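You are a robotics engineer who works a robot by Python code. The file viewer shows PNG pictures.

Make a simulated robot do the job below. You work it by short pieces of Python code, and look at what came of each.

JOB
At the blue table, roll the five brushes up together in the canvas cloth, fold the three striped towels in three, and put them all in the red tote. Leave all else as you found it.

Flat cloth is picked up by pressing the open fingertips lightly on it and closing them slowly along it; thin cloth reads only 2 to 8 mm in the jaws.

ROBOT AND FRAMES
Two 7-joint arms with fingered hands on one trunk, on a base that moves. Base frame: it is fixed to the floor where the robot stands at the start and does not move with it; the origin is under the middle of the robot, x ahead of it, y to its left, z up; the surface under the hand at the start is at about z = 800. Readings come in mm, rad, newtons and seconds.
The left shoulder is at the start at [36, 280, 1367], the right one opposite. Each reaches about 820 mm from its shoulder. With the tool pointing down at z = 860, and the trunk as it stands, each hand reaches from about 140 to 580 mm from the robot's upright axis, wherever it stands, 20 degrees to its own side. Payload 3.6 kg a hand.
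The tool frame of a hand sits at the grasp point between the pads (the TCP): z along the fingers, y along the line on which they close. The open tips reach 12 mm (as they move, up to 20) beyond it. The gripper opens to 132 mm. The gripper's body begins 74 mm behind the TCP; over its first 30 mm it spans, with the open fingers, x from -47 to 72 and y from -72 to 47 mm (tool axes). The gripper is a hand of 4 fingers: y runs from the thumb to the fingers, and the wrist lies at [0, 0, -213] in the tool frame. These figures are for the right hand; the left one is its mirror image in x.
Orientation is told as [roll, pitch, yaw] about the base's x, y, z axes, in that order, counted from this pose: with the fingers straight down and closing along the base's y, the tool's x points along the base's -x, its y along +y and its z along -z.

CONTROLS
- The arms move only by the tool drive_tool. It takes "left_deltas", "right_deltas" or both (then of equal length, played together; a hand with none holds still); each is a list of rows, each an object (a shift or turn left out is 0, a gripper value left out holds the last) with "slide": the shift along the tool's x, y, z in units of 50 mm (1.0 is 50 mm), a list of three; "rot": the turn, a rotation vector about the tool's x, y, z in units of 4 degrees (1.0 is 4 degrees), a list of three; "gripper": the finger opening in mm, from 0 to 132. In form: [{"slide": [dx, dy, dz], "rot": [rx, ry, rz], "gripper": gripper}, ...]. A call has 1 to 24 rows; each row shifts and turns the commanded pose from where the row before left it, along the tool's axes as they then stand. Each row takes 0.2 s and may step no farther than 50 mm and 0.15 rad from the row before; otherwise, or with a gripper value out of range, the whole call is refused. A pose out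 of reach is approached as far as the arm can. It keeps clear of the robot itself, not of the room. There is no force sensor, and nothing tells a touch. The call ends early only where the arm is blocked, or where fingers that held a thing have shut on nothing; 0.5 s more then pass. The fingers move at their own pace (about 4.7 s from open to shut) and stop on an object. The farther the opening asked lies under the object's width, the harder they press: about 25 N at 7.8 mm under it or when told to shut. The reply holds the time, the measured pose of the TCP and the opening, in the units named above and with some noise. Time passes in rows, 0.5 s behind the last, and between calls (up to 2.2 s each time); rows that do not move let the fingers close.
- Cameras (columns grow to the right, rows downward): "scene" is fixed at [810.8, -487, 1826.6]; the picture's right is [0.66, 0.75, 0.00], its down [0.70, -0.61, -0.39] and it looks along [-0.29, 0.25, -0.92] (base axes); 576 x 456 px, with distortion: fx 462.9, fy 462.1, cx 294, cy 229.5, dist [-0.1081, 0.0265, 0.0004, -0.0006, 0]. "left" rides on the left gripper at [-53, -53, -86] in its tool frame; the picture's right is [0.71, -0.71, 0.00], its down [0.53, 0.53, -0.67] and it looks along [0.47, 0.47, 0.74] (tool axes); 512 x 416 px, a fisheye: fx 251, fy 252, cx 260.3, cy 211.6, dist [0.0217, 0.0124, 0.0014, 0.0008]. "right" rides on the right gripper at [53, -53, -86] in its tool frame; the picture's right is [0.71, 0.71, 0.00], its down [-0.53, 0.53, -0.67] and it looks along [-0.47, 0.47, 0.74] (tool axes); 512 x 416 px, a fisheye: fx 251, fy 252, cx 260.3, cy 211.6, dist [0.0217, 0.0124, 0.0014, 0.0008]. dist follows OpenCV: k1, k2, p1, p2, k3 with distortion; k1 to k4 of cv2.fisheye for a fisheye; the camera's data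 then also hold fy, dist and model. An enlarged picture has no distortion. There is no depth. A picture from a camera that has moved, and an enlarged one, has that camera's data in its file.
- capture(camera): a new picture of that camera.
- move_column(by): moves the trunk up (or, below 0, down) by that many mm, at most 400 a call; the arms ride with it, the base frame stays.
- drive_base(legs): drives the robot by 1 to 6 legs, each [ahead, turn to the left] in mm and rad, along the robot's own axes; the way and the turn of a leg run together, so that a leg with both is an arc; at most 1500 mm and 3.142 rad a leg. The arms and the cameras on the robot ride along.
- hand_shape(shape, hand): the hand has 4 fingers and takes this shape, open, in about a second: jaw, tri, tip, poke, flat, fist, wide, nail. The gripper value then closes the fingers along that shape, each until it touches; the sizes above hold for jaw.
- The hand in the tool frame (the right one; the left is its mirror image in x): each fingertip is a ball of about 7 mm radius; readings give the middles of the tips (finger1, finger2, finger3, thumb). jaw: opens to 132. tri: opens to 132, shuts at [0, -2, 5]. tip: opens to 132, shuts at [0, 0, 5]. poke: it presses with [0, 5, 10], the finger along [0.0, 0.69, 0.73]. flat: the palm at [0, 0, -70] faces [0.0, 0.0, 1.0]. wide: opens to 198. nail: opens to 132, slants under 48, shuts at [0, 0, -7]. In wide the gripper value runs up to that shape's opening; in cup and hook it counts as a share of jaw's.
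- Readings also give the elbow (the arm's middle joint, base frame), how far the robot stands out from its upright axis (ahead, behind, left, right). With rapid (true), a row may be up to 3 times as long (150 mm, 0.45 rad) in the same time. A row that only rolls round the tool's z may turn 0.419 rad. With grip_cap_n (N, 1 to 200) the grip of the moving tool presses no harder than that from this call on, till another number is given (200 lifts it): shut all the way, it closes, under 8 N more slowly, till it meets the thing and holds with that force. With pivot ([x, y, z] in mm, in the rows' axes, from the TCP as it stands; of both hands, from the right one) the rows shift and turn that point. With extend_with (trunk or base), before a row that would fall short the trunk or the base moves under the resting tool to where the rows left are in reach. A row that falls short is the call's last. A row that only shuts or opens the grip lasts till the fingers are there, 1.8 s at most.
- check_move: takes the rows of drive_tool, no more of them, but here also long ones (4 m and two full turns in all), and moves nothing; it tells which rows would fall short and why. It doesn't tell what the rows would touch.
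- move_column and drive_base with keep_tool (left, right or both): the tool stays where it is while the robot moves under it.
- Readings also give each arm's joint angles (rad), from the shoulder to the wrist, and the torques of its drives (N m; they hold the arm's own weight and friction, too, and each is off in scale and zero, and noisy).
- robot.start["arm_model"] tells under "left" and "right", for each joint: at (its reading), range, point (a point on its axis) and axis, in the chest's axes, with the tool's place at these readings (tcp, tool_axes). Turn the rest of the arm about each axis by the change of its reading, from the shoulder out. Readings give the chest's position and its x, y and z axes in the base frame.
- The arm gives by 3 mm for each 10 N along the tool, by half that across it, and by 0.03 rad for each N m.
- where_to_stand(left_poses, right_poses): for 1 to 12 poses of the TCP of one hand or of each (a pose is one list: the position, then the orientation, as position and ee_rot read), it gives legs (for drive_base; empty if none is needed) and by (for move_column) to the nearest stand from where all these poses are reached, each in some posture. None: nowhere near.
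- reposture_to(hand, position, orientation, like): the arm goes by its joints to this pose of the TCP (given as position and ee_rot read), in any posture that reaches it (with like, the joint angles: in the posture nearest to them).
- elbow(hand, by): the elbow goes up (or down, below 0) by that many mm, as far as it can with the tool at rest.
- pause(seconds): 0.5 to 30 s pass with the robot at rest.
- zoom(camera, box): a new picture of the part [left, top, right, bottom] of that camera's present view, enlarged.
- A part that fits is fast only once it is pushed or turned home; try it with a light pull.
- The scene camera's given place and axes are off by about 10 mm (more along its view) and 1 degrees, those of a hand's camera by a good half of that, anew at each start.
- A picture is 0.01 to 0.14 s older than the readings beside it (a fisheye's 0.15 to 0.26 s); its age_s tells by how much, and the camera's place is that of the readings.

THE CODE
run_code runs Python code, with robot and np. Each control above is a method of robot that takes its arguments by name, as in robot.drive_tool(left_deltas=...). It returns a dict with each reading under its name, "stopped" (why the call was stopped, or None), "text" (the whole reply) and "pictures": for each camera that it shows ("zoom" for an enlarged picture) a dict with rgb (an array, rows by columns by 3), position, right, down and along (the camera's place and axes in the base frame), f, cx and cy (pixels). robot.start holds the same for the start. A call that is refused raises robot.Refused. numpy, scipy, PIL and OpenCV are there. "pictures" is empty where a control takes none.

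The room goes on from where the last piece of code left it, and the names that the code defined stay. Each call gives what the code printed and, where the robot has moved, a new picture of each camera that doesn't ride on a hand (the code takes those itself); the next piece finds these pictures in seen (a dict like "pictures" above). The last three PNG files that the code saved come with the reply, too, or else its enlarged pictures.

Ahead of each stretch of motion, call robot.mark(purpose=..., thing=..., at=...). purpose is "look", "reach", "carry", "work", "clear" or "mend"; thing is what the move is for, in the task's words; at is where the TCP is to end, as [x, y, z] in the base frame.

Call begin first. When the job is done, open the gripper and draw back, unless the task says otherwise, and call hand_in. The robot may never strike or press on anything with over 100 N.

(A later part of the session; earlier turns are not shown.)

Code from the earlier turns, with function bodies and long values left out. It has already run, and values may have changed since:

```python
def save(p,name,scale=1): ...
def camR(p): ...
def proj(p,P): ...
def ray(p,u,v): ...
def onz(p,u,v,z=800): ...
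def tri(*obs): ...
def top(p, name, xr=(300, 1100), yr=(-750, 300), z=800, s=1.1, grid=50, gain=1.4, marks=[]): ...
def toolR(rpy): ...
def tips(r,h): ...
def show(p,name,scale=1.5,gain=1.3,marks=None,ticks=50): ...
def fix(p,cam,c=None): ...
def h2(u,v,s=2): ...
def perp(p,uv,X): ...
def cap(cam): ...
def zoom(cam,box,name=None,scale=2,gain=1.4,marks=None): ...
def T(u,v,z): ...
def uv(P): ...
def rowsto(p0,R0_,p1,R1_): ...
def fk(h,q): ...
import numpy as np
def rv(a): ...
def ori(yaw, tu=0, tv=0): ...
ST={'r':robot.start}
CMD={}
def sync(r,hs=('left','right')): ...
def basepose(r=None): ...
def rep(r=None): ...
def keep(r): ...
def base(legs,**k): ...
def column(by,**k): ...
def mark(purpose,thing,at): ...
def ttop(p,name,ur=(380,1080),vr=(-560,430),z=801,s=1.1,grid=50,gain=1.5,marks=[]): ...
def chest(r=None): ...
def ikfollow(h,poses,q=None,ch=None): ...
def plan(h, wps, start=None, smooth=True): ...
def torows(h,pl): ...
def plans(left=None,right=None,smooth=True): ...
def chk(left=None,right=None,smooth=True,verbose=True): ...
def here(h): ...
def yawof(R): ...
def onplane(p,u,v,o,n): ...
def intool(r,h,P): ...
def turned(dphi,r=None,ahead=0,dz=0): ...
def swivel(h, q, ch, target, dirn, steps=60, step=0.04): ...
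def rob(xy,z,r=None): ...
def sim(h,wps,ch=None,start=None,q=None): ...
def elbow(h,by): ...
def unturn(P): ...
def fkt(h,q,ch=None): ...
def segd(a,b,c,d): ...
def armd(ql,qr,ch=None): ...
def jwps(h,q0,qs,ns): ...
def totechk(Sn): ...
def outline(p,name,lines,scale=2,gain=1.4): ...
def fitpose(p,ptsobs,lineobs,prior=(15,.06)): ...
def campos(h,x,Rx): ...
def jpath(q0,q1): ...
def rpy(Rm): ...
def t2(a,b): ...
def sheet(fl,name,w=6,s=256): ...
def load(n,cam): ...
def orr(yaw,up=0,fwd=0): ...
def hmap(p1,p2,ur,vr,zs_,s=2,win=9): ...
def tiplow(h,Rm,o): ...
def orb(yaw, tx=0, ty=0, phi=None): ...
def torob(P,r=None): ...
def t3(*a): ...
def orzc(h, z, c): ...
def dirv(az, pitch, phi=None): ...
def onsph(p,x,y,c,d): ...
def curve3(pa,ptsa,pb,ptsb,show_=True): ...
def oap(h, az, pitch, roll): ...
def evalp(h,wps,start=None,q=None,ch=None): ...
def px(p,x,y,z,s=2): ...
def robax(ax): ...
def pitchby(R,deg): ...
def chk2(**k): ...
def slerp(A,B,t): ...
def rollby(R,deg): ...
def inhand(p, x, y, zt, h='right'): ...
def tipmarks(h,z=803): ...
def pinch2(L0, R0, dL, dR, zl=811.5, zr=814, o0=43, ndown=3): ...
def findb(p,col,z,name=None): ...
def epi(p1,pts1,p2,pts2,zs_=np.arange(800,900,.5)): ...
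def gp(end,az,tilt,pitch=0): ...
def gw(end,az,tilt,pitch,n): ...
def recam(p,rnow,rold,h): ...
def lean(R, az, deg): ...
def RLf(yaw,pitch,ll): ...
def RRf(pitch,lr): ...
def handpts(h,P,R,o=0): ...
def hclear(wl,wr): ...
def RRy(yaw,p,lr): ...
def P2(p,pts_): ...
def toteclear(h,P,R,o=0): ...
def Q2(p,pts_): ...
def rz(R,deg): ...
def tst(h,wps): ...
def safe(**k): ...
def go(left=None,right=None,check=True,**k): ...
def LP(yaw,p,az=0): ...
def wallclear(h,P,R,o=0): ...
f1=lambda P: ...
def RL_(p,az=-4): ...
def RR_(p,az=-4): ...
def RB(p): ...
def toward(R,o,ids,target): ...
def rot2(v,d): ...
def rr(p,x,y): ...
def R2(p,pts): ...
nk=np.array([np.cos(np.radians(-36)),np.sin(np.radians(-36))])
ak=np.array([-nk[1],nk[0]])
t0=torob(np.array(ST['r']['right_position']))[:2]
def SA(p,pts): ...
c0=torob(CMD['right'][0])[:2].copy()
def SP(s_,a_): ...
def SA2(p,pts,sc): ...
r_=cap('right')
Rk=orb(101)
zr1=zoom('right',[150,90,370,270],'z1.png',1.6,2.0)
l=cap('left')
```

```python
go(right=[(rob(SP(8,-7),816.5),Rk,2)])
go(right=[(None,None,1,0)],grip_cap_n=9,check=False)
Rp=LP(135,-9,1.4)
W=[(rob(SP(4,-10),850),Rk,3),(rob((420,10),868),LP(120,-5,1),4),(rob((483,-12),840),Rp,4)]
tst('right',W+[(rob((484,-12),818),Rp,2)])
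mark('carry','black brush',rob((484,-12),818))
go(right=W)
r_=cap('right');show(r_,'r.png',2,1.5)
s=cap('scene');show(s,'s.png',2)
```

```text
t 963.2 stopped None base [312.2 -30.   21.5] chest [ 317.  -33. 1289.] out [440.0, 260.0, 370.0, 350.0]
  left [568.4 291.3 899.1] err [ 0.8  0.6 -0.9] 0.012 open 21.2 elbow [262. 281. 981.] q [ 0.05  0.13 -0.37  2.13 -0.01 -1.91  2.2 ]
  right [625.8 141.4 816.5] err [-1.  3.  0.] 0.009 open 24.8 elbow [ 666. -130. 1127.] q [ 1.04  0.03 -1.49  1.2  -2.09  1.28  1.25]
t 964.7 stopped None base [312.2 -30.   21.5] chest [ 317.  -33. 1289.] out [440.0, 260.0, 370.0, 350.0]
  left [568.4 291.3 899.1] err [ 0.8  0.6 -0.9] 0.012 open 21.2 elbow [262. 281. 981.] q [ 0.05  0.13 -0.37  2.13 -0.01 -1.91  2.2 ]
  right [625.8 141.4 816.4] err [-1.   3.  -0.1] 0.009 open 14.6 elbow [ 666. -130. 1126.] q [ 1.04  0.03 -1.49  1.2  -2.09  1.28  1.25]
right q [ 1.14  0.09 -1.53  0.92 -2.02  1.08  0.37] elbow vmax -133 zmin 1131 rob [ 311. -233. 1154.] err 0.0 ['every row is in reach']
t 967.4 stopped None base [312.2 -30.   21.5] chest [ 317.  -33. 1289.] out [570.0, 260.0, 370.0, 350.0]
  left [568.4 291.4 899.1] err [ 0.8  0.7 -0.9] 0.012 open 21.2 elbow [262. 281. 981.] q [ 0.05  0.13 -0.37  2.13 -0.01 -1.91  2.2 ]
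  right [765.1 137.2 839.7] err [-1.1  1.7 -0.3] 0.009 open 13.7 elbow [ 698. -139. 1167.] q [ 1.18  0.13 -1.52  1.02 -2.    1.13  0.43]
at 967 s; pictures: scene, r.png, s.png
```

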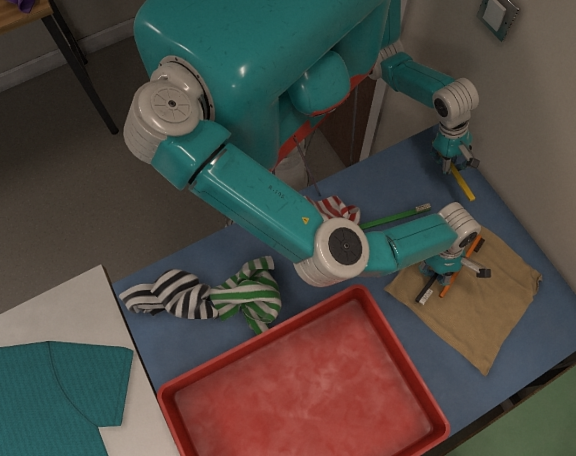

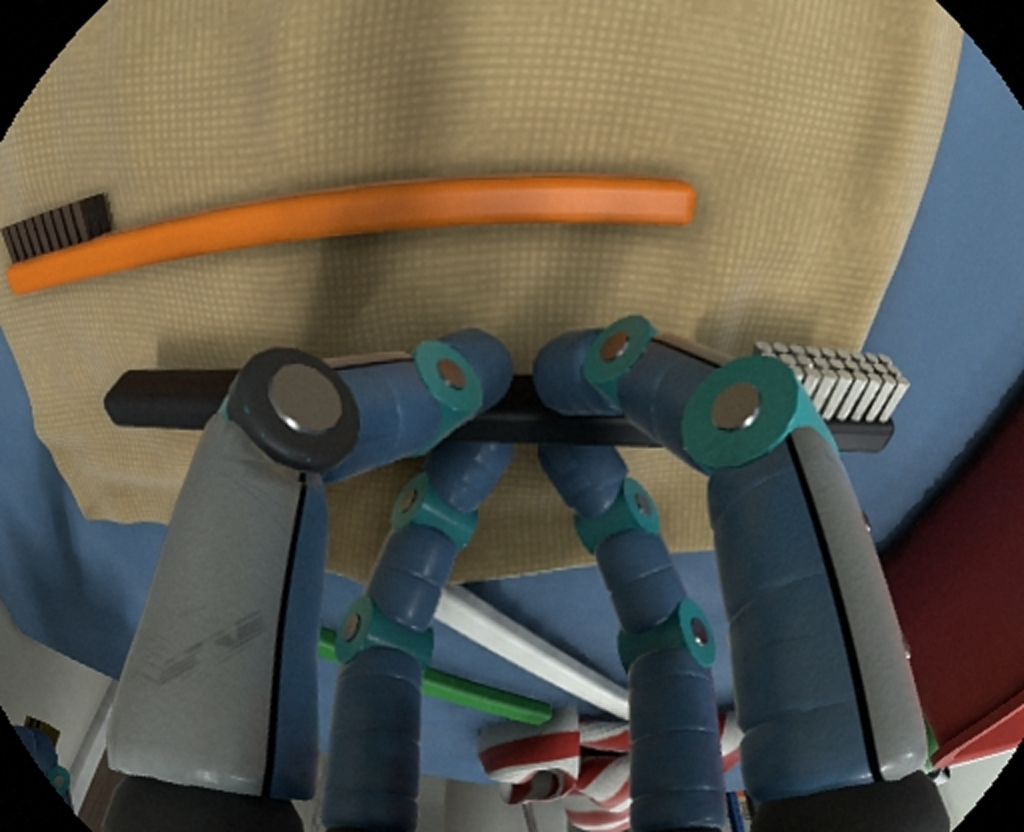

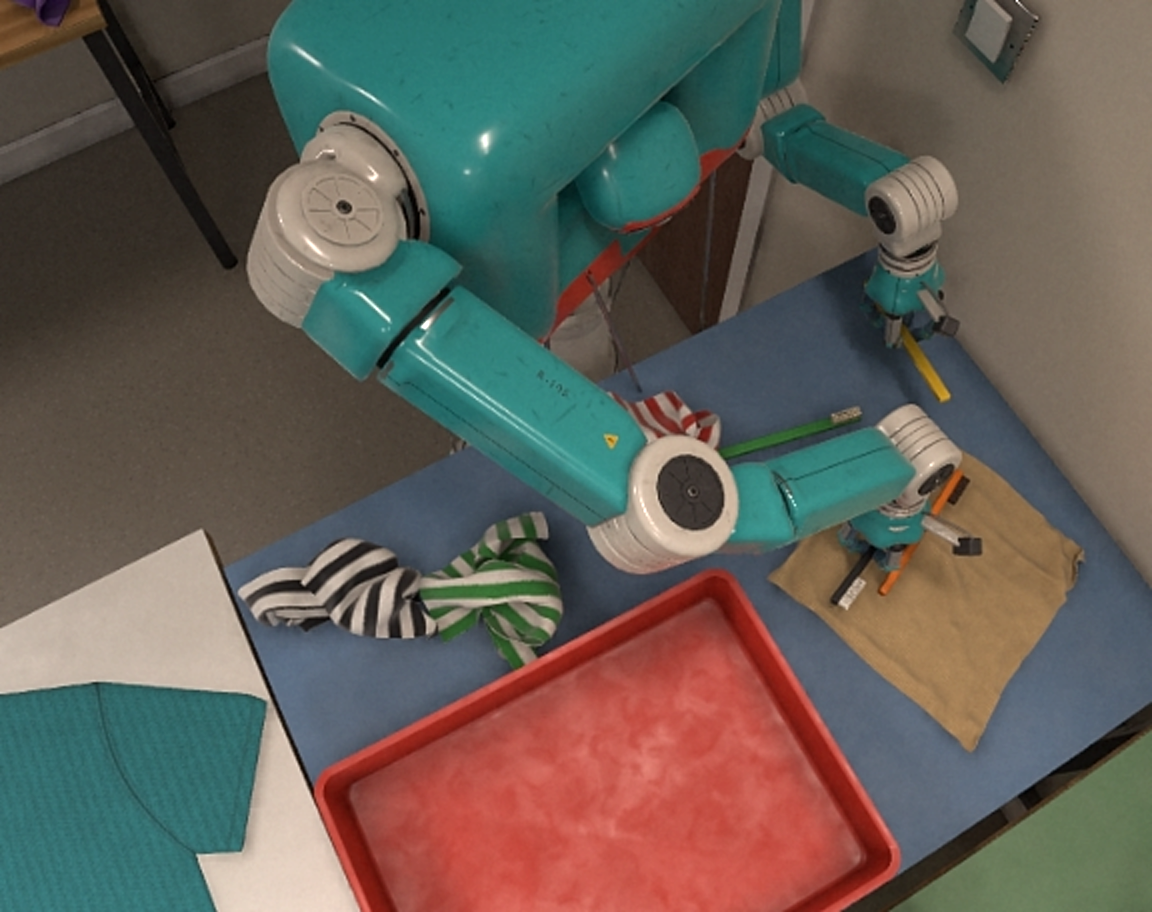

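```python
print('orange',R2(r_,[(10,282,817),(400,212,817),(695,207,817)]))
def onplane(p,x,y,P0,n):
    o,dv=rr(p,x,y);return np.round(torob(o+dv*np.dot(P0-o,n)/np.dot(dv,n)),1)
Pm=np.array(ST['r']['right_position']);Rm=CMD['right'][1]
print('K ends',[onplane(r_,x,y,Pm+Rm[:,2]*1.0,Rm[:,2]) for x,y in [(105,410),(892,436),(756,345),(908,383)]],torob(Pm))
print('right edge',R2(r_,[(940,150,802),(875,340,802)]),'near',R2(r_,[(85,520,802),(340,572,805),(700,552,802)]))
```

```text
orange [array([514.6, 138.9]), array([519.5,  16.1]), array([522.9, -44.1])]
K ends [array([485.6,  88.7, 839.5]), array([481.2, -98.2, 838.1]), array([503.1, -51.1, 841.8]), array([496.9, -93.3, 840.6])] [482.628 -10.064 839.7  ]
right edge [array([ 549. , -120.1]), array([ 491. , -114.5])] near [array([404.2, 181.4]), array([394.5,  55.1]), array([404.7, -76.5])]
at 967 s; pictures: none, as the robot has not moved
```

```python
Rp=LP(135,-9,4)
go(right=[(rob((490,-10),828),Rp,1),(rob((490.5,-9.5),819.5),Rp,2)])
mark('clear','black brush',rob((480,-5),860))
go(right=[(None,None,1,24)],check=False)
go(right=[(rob((487,-9),845),None,2),(rob((455,5),880),LP(158,-6,4),4)])
r_=cap('right');show(r_,'r.png',2,1.5)
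l=cap('left');show(l,'l.png',2,1.5)
```

```text
t 968.5 stopped None base [312.2 -30.   21.5] chest [ 317.  -33. 1289.] out [580.0, 260.0, 370.0, 350.0]
  left [568.5 291.3 899.1] err [ 0.9  0.6 -0.9] 0.012 open 21.2 elbow [262. 281. 981.] q [ 0.05  0.13 -0.37  2.13 -0.01 -1.91  2.2 ]
  right [771.5 142.7 818.7] err [-0.8  2.1 -0.8] 0.008 open 13.7 elbow [ 684. -126. 1156.] q [ 1.15  0.07 -1.53  0.88 -1.99  1.07  0.3 ]
t 969.9 stopped None base [312.2 -30.   21.5] chest [ 317.  -33. 1289.] out [580.0, 260.0, 370.0, 350.0]
  left [568.5 291.3 899.1] err [ 0.9  0.6 -0.9] 0.012 open 21.4 elbow [262. 281. 981.] q [ 0.05  0.13 -0.37  2.13 -0.01 -1.91  2.2 ]
  right [771.3 142.9 818.6] err [-0.9  2.3 -0.9] 0.008 open 24.8 elbow [ 684. -126. 1156.] q [ 1.15  0.07 -1.53  0.88 -1.99  1.07  0.3 ]
t 971.6 stopped None base [312.2 -30.   21.5] chest [ 317.  -33. 1289.] out [530.0, 260.0, 370.0, 350.0]
  left [568.4 291.3 899.1] err [ 0.8  0.6 -0.9] 0.012 open 21.4 elbow [262. 281. 981.] q [ 0.05  0.13 -0.37  2.13 -0.01 -1.91  2.2 ]
  right [733.1 143.1 879.5] err [-0.8  1.9 -0.5] 0.007 open 24.7 elbow [ 711. -138. 1194.] q [ 1.26  0.17 -1.53  1.19 -1.91  1.2   0.08]
at 972 s; pictures: scene, r.png, l.png
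```

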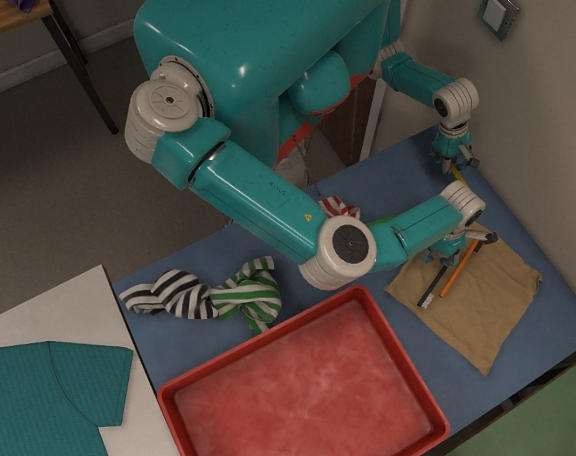

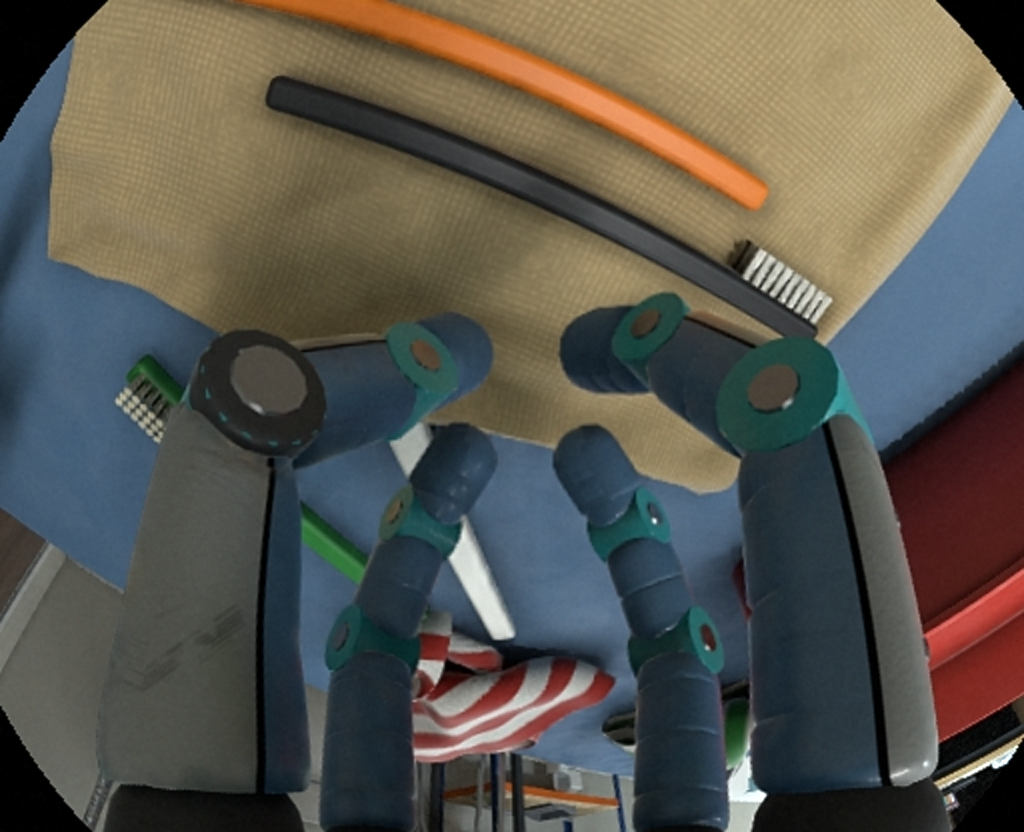

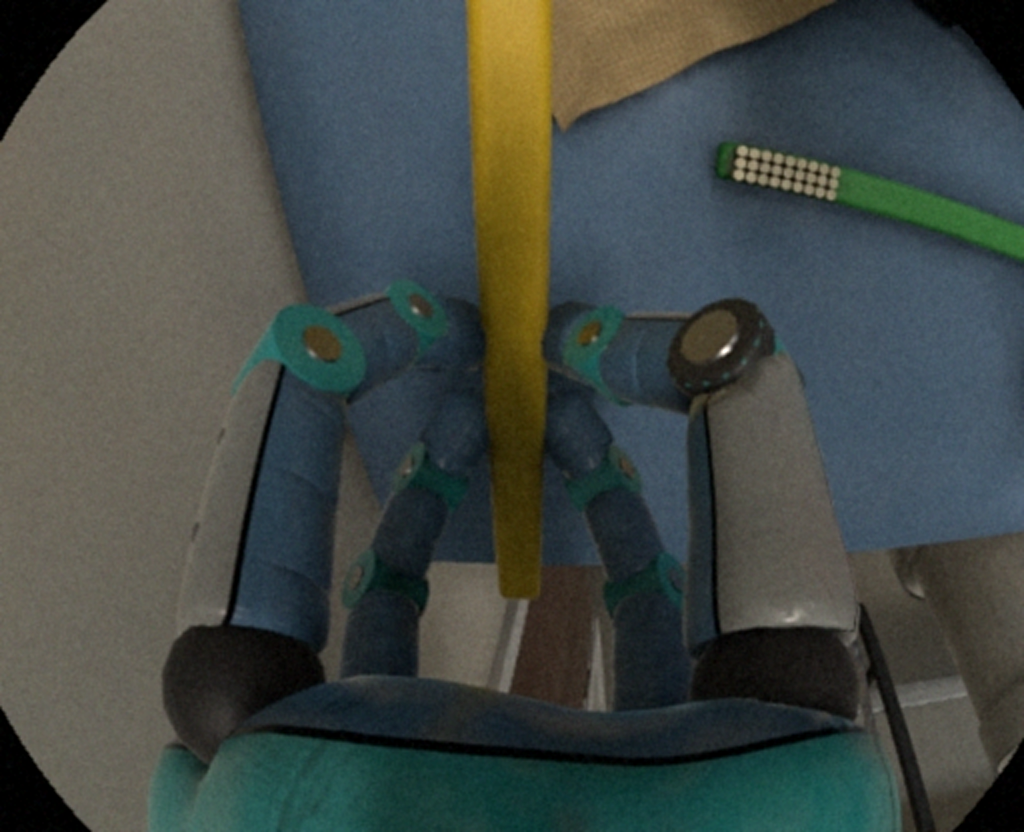

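```python
print('K',R2(r_,[(268,90,817),(560,200,817),(815,330,817)]),'O',R2(r_,[(400,20,817),(765,197,817)]))
Rg=orb(191.3);pg=SP(-22.7,-4)
W=[(rob((385,35),875),LP(178,-3,2),3),(rob(pg,850),Rg,3,32)]
Lp=(uv(CMD['left'][0]),CMD['left'][1])
print(pg,hclear([Lp]*3,W+[(rob(pg,816),Rg)]))
mark('reach','green brush',rob(pg,816))
go(right=W)
r_=cap('right');show(r_,'r.png',2,1.5,marks=tipmarks('right',808))
```

```text
K [array([484.3,  95.4]), array([487.5,   9.8]), array([495.4, -89.5])] O [array([513.1,  68.7]), array([519.9, -42.3])]
[331.284  62.107] [41, -4, 6]
t 973.3 stopped None base [312.2 -30.   21.5] chest [ 317.  -33. 1289.] out [420.0, 260.0, 370.0, 350.0]
  left [568.4 291.2 899.2] err [ 0.8  0.5 -0.8] 0.012 open 21.4 elbow [262. 281. 981.] q [ 0.05  0.13 -0.37  2.13 -0.01 -1.91  2.2 ]
  right [597.1 152.4 850. ] err [-0.7  3.4  0. ] 0.006 open 33.5 elbow [ 679. -104. 1174.] q [ 1.23  0.01 -1.64  1.3  -1.9   1.21 -0.16]
at 973 s; pictures: scene, r.png
```

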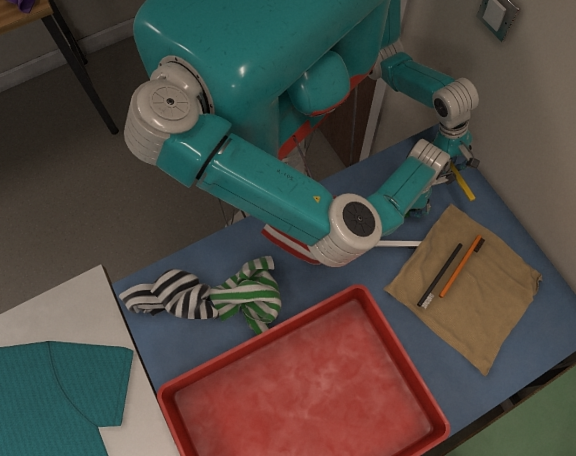

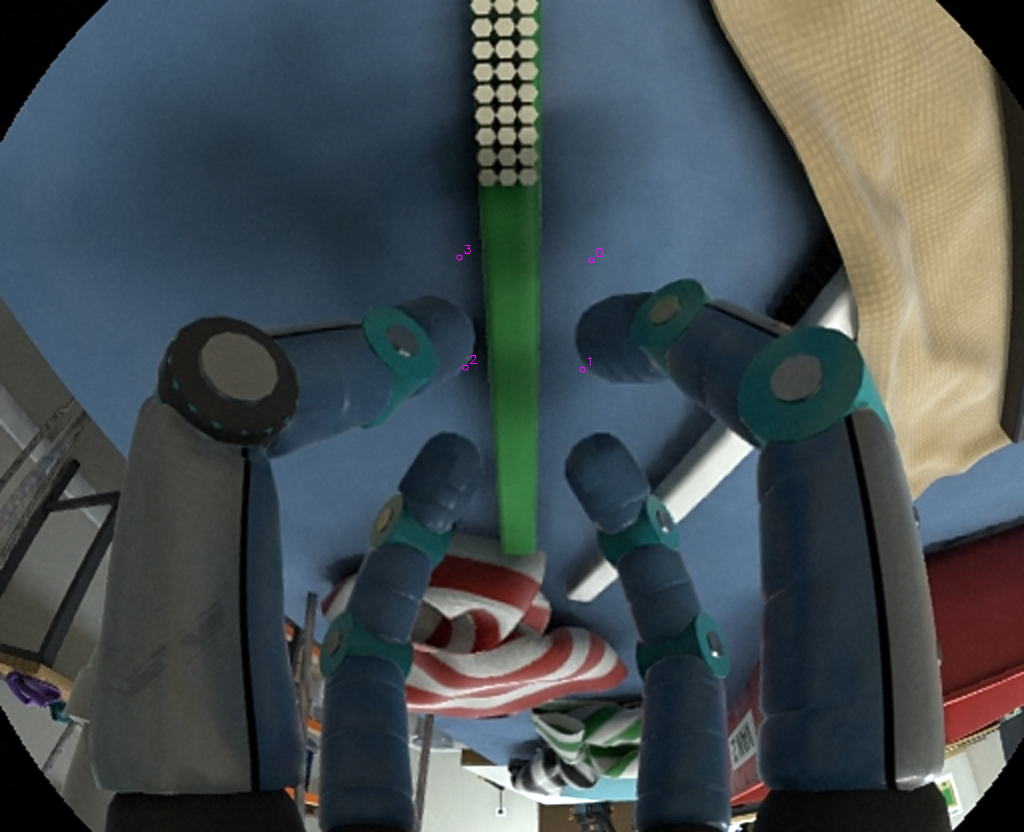

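```python
l=cap('left');show(l,'l.png',2,1.5)
zs=zoom('scene',[390,110,500,220],'z1.png',2,1.5)
print(SA(r_,[(506,30,823),(508,176,823),(512,300,810),(518,553,810)]),SA(r_,[(526,259,808),(524,368,808)]))
```

```text
[(-29.2, 64.6), (-27.7, 36.8), (-25.8, 2.3), (-19.8, -107.9)] [(-22.9, 12.7), (-21.8, -19.7)]
at 973 s; pictures: l.png, z1.png
```

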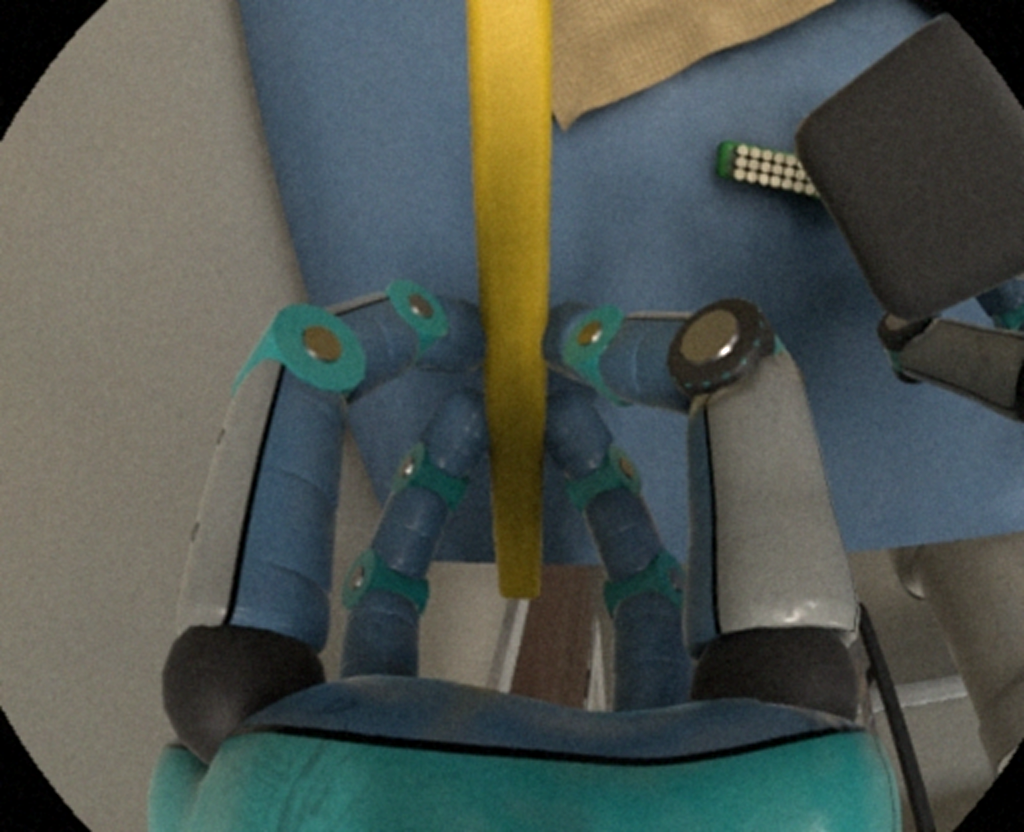

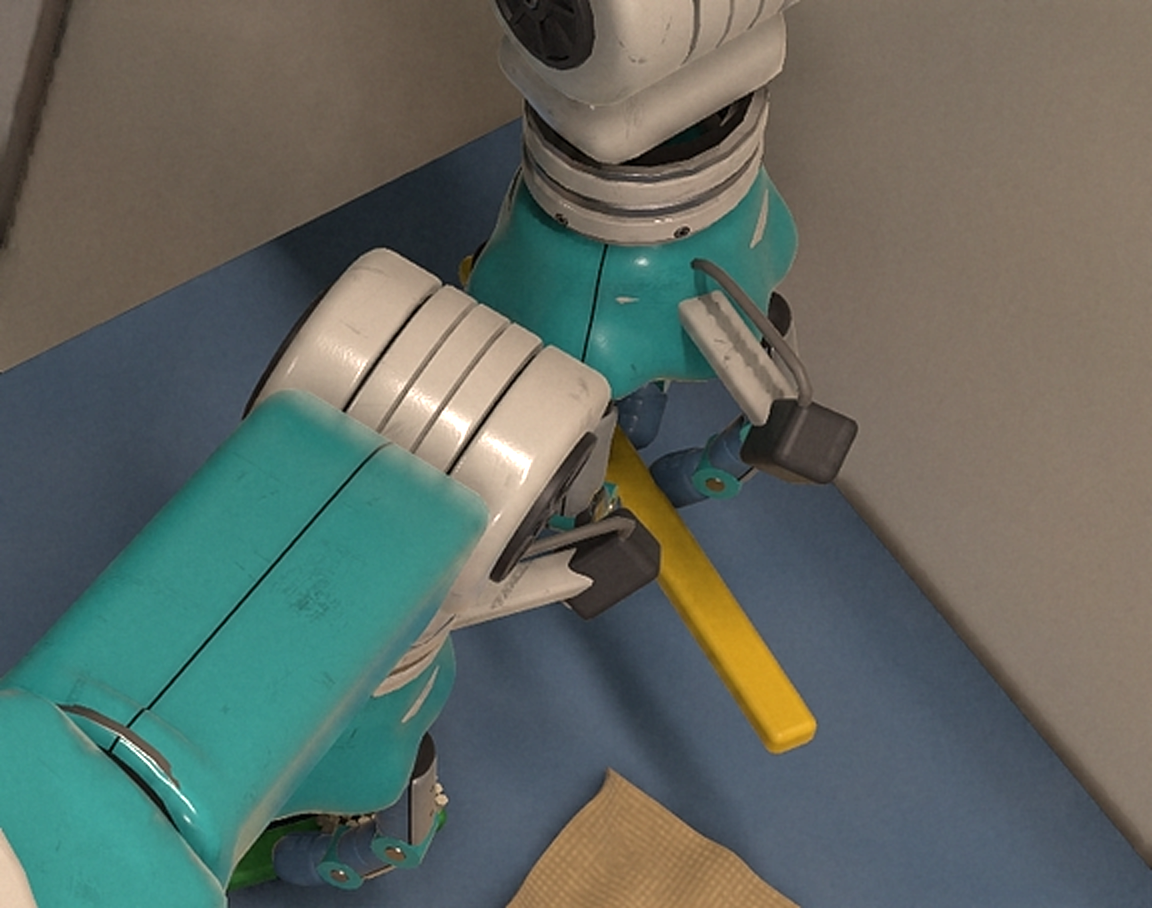

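```python
Rg=orb(192);pg=SP(-25.8,-5)
go(right=[(rob(pg,828),Rg,1),(rob(pg,815),Rg,2)])
go(right=[(None,None,1,0)],grip_cap_n=9,check=False)
Rp=LP(45,-8,3.5)
W=[(rob(pg+np.array([6,-8]),835),Rg,2),(rob((365,20),868),orb(172),3),(rob((420,0),872),LP(110,-3,1),8),(rob((455,-8),838),Rp,8)]
print(hclear([Lp]*4,W),[toteclear('right',w[0],w[1],22) for w in W+[(rob((456,-8),818),Rp)]])
tst('right',W+[(rob((456,-8),818),Rp,2)])
mark('carry','green brush',rob((456,-8),818))
go(right=W)
r_=cap('right');show(r_,'r.png',2,1.5)
s=cap('scene');show(s,'s.png',2)
```

```text
t 974.4 stopped None base [312.2 -30.   21.5] chest [ 317.  -33. 1289.] out [420.0, 260.0, 370.0, 360.0]
  left [568.4 291.3 899.2] err [ 0.8  0.6 -0.8] 0.012 open 21.1 elbow [262. 281. 981.] q [ 0.05  0.13 -0.37  2.13 -0.01 -1.91  2.2 ]
  right [594.  152.  815.5] err [-0.6  3.2  0.5] 0.007 open 33.7 elbow [ 664. -100. 1155.] q [ 1.18 -0.04 -1.68  1.2  -1.93  1.16 -0.2 ]
t 975.9 stopped None base [312.2 -30.   21.5] chest [ 317.  -33. 1289.] out [420.0, 260.0, 370.0, 360.0]
  left [568.4 291.3 899.1] err [ 0.8  0.6 -0.9] 0.012 open 21.1 elbow [262. 281. 981.] q [ 0.05  0.13 -0.37  2.13 -0.01 -1.91  2.2 ]
  right [594.2 151.7 815.1] err [-0.4  2.9  0.1] 0.008 open 22.3 elbow [ 664. -101. 1155.] q [ 1.18 -0.04 -1.68  1.2  -1.93  1.16 -0.2 ]
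[3, 62, 91, 102] [144, 108, 114, 81, 77]
right q [ 1.02  0.12 -1.36  1.06 -2.22  1.22  1.94] elbow vmax -105 zmin 1126 rob [ 297. -250. 1126.] err 0.0 ['every row is in reach']
t 980.7 stopped None base [312.2 -30.   21.5] chest [ 317.  -33. 1289.] out [490.0, 260.0, 370.0, 340.0]
  left [568.5 291.2 899.1] err [ 0.9  0.5 -0.9] 0.012 open 21.4 elbow [261. 280. 982.] q [ 0.05  0.13 -0.37  2.13 -0.01 -1.9   2.2 ]
  right [737.9 131.1 837.2] err [-0.8  2.1 -0.8] 0.009 open 22.3 elbow [ 686. -158. 1132.] q [ 1.03  0.14 -1.33  1.13 -2.22  1.28  1.96]
at 981 s; pictures: scene, r.png, s.png
```

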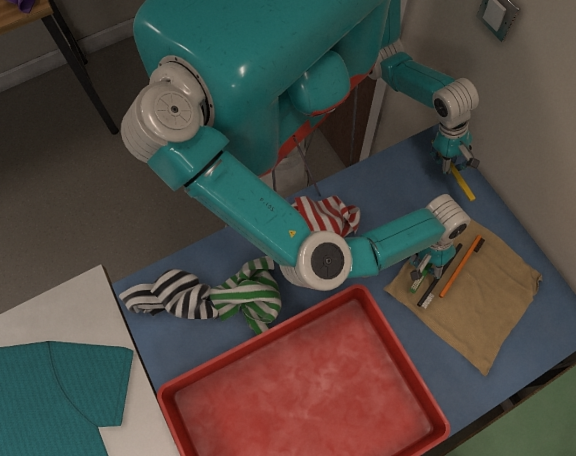

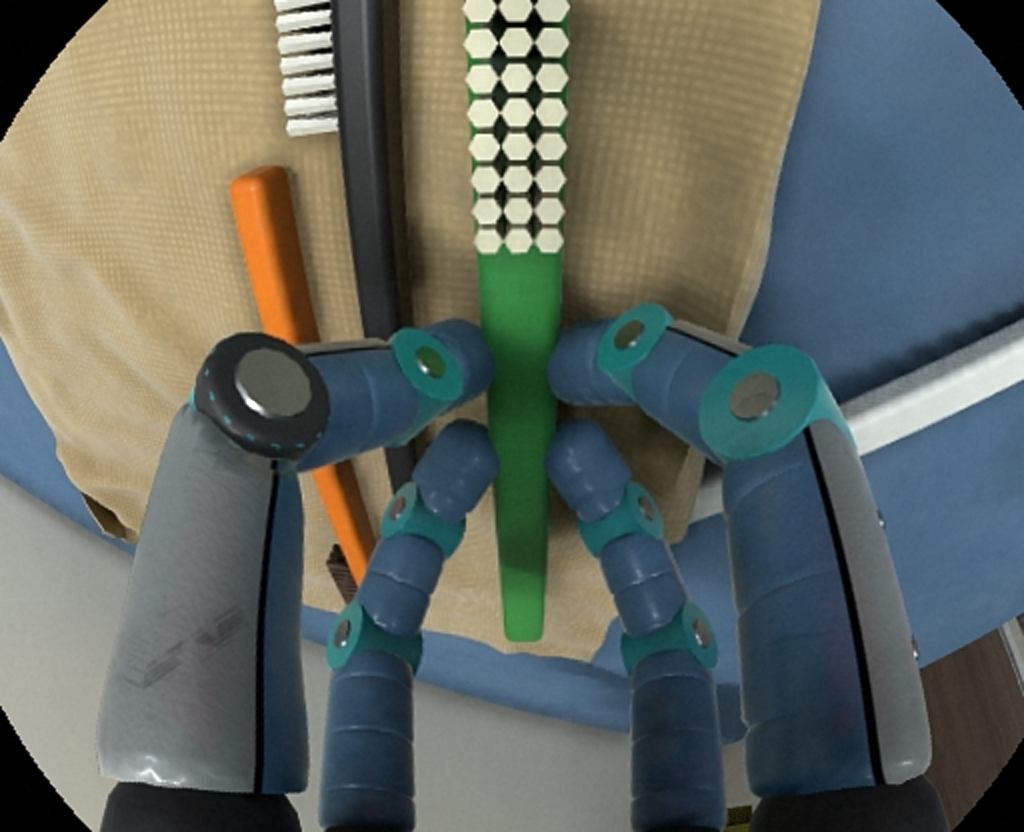

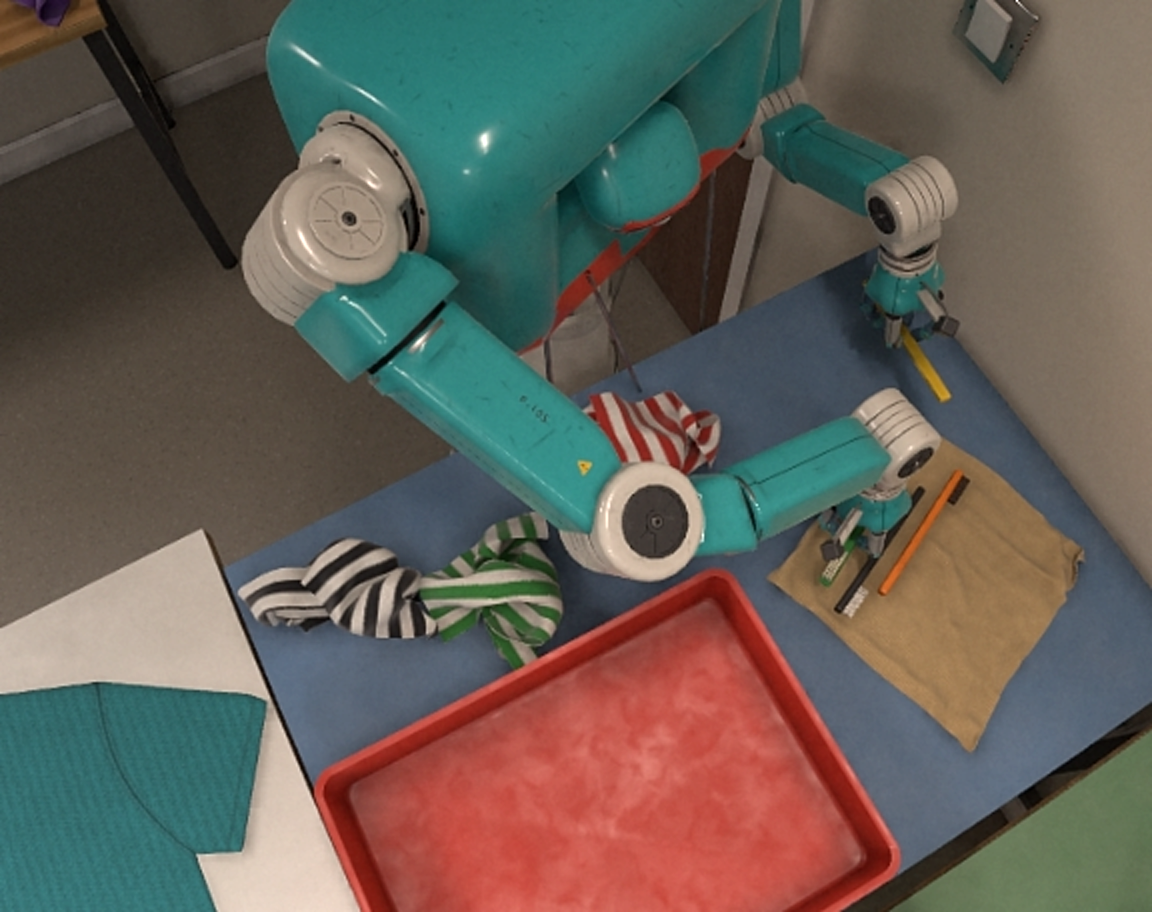

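```python
print('K top',R2(r_,[(352,20,817),(362,200,817),(375,320,817),(396,480,817)]),'K near bottom',R2(r_,[(400,20,802.5),(406,200,802.5),(411,320,802.5)]))
print('O top',R2(r_,[(250,180,817),(280,330,817),(345,540,817)]),'O near bottom',R2(r_,[(290,172,802.5),(314,330,802.5)]),'K bristle end',R2(r_,[(310,134,815)]))
Pm=np.array(ST['r']['right_position']);Rm=CMD['right'][1]
print('G',[onplane(r_,x,y,Pm+Rm[:,2]*3.0,Rm[:,2]) for x,y in [(523,640),(520,400)]],onplane(r_,518,250,Pm-Rm[:,2]*10,Rm[:,2]),torob(Pm))
print('near edge',R2(r_,[(817,20,802),(775,220,802),(745,330,806)]))
```

```text
K top [array([492.4, -75. ]), array([492.4, -40.6]), array([492.2, -12.9]), array([492.9,  41.1])] K near bottom [array([488.9, -75. ]), array([488.3, -36.1]), array([488.8,  -4.6])]
O top [array([518.1, -45.3]), array([518.4,  -7.7]), array([517.7,  80.4])] O near bottom [array([517.1, -42.7]), array([517.8,   1.4])] K bristle end [array([503.5, -53.8])]
G [array([449. ,  99.5, 834.2]), array([457. ,  -9.9, 834.4])] [457.7 -45.3 847.3] [455.06   -5.773 837.2  ]
near edge [array([410. , -85.6]), array([408. , -42.8]), array([408.2, -16.7])]
at 981 s; pictures: none, as the robot has not moved
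```

```python
Rp=LP(45,-8,0.7)
go(right=[(rob((459,-11),826),Rp,1),(rob((459.5,-12),819),Rp,2)])
go(right=[(None,None,1,33)],check=False)
Rq=LP(45,-28,0.7)
mark('work','brushes (push them together)',rob((501.5,-10),826.5))
W=[(rob((461,-11),827),Rq,3,40),(rob((501.5,-10),826.7),Rq,6)]
print(wallclear('right',W[1][0],Rq,40));tst('right',W)
go(right=W,smooth=False)
r_=cap('right');show(r_,'r.png',2,1.5)
s=cap('scene');show(s,'s.png',2)
```

```text
t 981.8 stopped None base [312.2 -30.   21.5] chest [ 317.  -33. 1289.] out [500.0, 260.0, 370.0, 350.0]
  left [568.4 291.3 899.1] err [ 0.8  0.6 -0.9] 0.012 open 21.2 elbow [261. 280. 982.] q [ 0.05  0.13 -0.37  2.13 -0.01 -1.9   2.2 ]
  right [743.6 128.8 818.2] err [-0.7  1.8 -0.8] 0.009 open 22.3 elbow [ 679. -154. 1125.] q [ 1.    0.11 -1.33  1.05 -2.23  1.24  1.97]
t 983.1 stopped None base [312.2 -30.   21.5] chest [ 317.  -33. 1289.] out [500.0, 260.0, 370.0, 350.0]
  left [568.4 291.3 899.1] err [ 0.8  0.6 -0.9] 0.012 open 21.6 elbow [261. 280. 982.] q [ 0.05  0.13 -0.37  2.13 -0.01 -1.9   2.2 ]
  right [743.5 129.  818.5] err [-0.7  2.  -0.5] 0.009 open 33.1 elbow [ 679. -154. 1125.] q [ 1.01  0.11 -1.33  1.05 -2.23  1.24  1.97]
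(211, 4)
right q [ 1.    0.14 -1.45  1.14 -2.6   1.12  2.23] elbow vmax -162 zmin 1114 rob [ 295. -258. 1123.] err 0.0 ['every row is in reach']
t 985.4 stopped None base [312.2 -30.   21.5] chest [ 317.  -33. 1289.] out [530.0, 260.0, 370.0, 340.0]
  left [568.4 291.3 899.1] err [ 0.8  0.6 -0.9] 0.012 open 21.1 elbow [261. 280. 982.] q [ 0.05  0.13 -0.37  2.13 -0.01 -1.9   2.2 ]
  right [781.4 146.5 825.9] err [-1.3  2.4 -0.8] 0.013 open 39.6 elbow [ 680. -160. 1122.] q [ 1.    0.13 -1.43  1.13 -2.59  1.13  2.23]
at 985 s; pictures: scene, r.png, s.png
```

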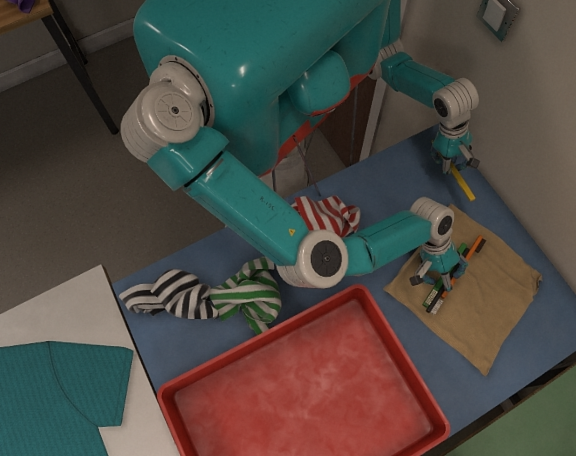

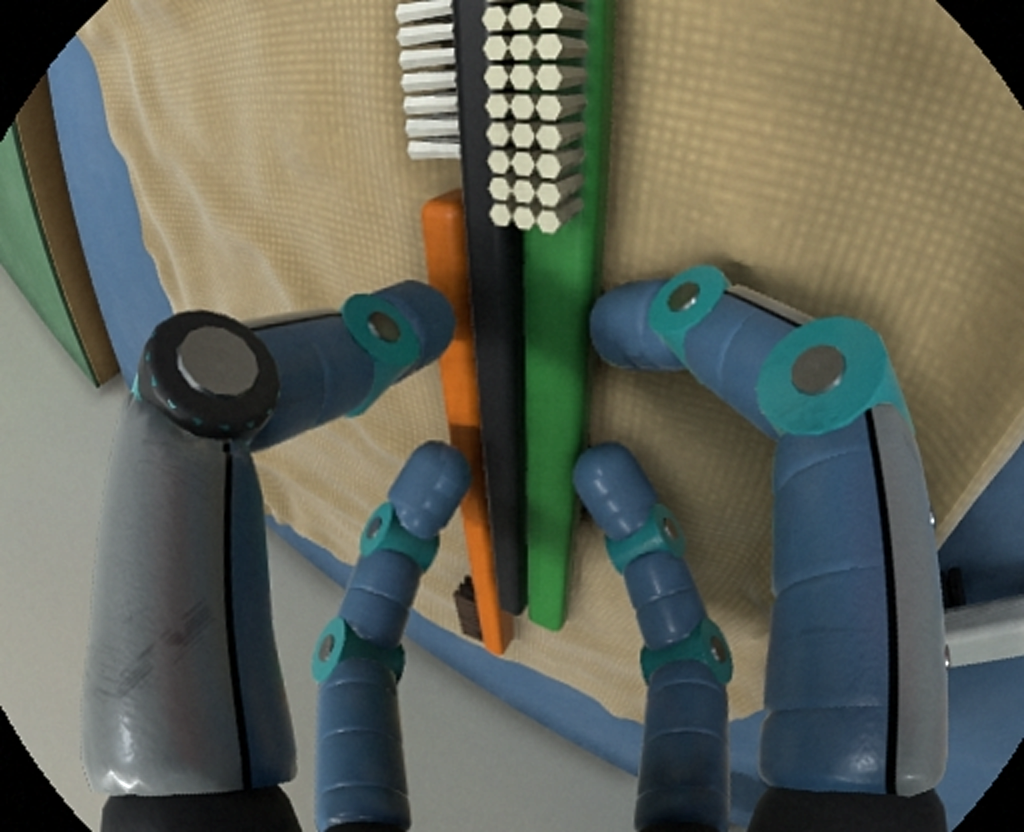

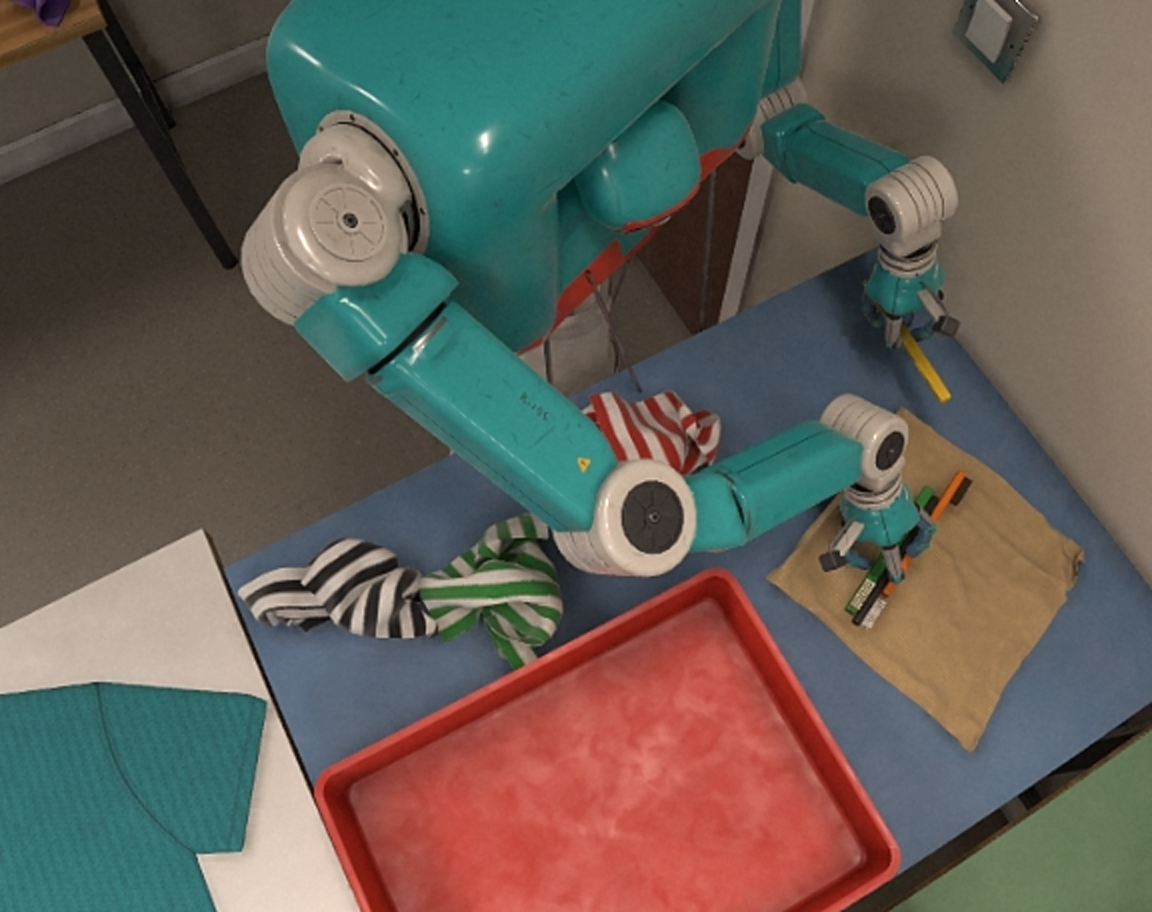

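```python
print('K',R2(r_,[(470,100,817),(493,300,817),(512,605,817)]),'G',R2(r_,[(562,260,811.5),(546,625,811.5)]),'O',R2(r_,[(440,205,817),(497,650,817)]))
Rw=orb(76.5)
WR=[(rob((488,-12),850),Rq,2),(rob((420,-25),880),LP(60,-14,0),5),(rob((350,-20),880),LP(73,-3,0),5),(rob((341,-18),868),Rw,4,34)]
Ry=rz(rollby(LP(315,-10,0),-4),1.0)
WL=[(rob((360,205),900),None,2),(rob((410,185),895),LP(350,-14,8),5),(rob((480,110),875),LP(328,-11,2),5),(rob((508,68),848),Ry,4)]
print(hclear(WL,WR),chk2(left=WL,right=WR));tst('left',WL+[(rob((510,68),826),Ry,2)])
# where the yellow's ends would be
Rpk=lean(orb(260.8),126,4);hd=Rpk.T@robax([np.cos(np.radians(35.6)),np.sin(np.radians(35.6)),np.tan(np.radians(4.4))])
v_=Ry@hd;print('head dir',np.round(torob(T(*rob((0,0),0))+v_*100),1))
```

```text
K [array([517.2, -63.5]), array([513.4, -27.4]), array([509.3,  86.8])] G [array([502.3, -35.9]), array([497.8, 102.7])] O [array([524.1, -44.5]), array([516.7, 137.3])]
Traceback (most recent call last):
  File "code428", line 7, in <module>
    print(hclear(WL,WR),chk2(left=WL,right=WR));tst('left',WL+[(rob((510,68),826),Ry,2)])
          ~~~~~~^^^^^^^
  File "code240", line 19, in hclear
    A_,ra=handpts('left',a_[0],a_[1]);B_,rb=handpts('right',b_[0],b_[1])
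          ~~~~~~~^^^^^^^^^^^^^^^^^^^^
  File "code240", line 15, in handpts
    return np.array([T(*P)+R@np.array(p_,float) for p_,_ in pts]),np.array([r_ for _,r_ in pts])
                           ~^~~~~~~~~~~~~~~~~~~
ValueError: matmul: Input operand 0 does not have enough dimensions (has 0, gufunc core with signature (n?,k),(k,m?)->(n?,m?) requires 1)
at 985 s; pictures: none, as the robot has not moved
```

```python
Ry=rz(rollby(LP(315,-10,0),-4),2.0)
WL=[(rob((360,205),900),CMD['left'][1],2),(rob((410,185),895),LP(350,-14,8),5),(rob((480,110),875),LP(328,-11,2),5),(rob((508,68),848),Ry,4)]
print(hclear(WL,WR),chk2(left=WL,right=WR));tst('left',WL+[(rob((510,68),826),Ry,2)])
Rpk=lean(orb(260.8),126,4);hd=Rpk.T@robax([np.cos(np.radians(35.6)),np.sin(np.radians(35.6)),np.tan(np.radians(4.4))])
v_=Ry@hd;print('head dir',np.round(torob(T(*rob((0,0),0))+v_*100),1))
```

```text
[101, 82, 53, 55] ['every row is in reach']
left q [ 0.66  0.03 -0.55  1.09  0.33 -1.42  1.48] elbow vmax 313 zmin 982 rob [ 236.  248. 1056.] err 0.0 ['every row is in reach']
head dir [ -4.  100.2   0.7]
at 985 s; pictures: scene
```

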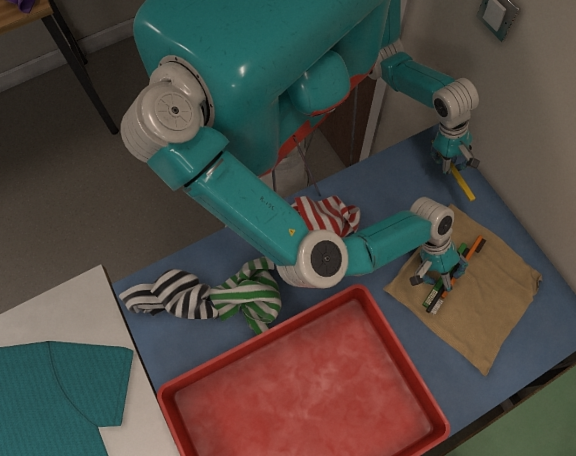

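```python
WL=[(rob((360,205),900),CMD['left'][1],2),(rob((410,180),895),LP(358,-14,10),5),(rob((480,105),875),LP(336,-11,3),5),(rob((507,68),848),Ry,4)]
print(hclear(WL,WR));tst('left',WL)
mark('carry','yellow brush',rob((510,68),827))
go(left=WL,right=WR,vmax=318)
l=cap('left');show(l,'l.png',2,1.5)
r_=cap('right');show(r_,'r.png',2,1.5,marks=tipmarks('right',812))
s=cap('scene');show(s,'s.png',2)
```

```text
[101, 87, 49, 54]
left q [ 0.65  0.04 -0.54  1.18  0.33 -1.5   1.49] elbow vmax 296 zmin 982 rob [ 236.  252. 1054.] err 0.0 ['every row is in reach']
t 989.1 stopped None base [312.2 -30.   21.5] chest [ 318.  -33. 1289.] out [540.0, 260.0, 350.0, 360.0]
  left [759.9 217.9 846.9] err [ 0.7 -0.9 -1.1] 0.011 open 20.9 elbow [ 440.  291. 1054.] q [ 0.65  0.04 -0.54  1.18  0.33 -1.5   1.49]
  right [635.1  80.7 867.5] err [-1.1  2.7 -0.5] 0.009 open 33.8 elbow [ 707. -195. 1139.] q [ 1.03  0.28 -1.43  1.6  -2.1   1.42  1.78]
at 989 s; pictures: scene, l.png, r.png, s.png
```

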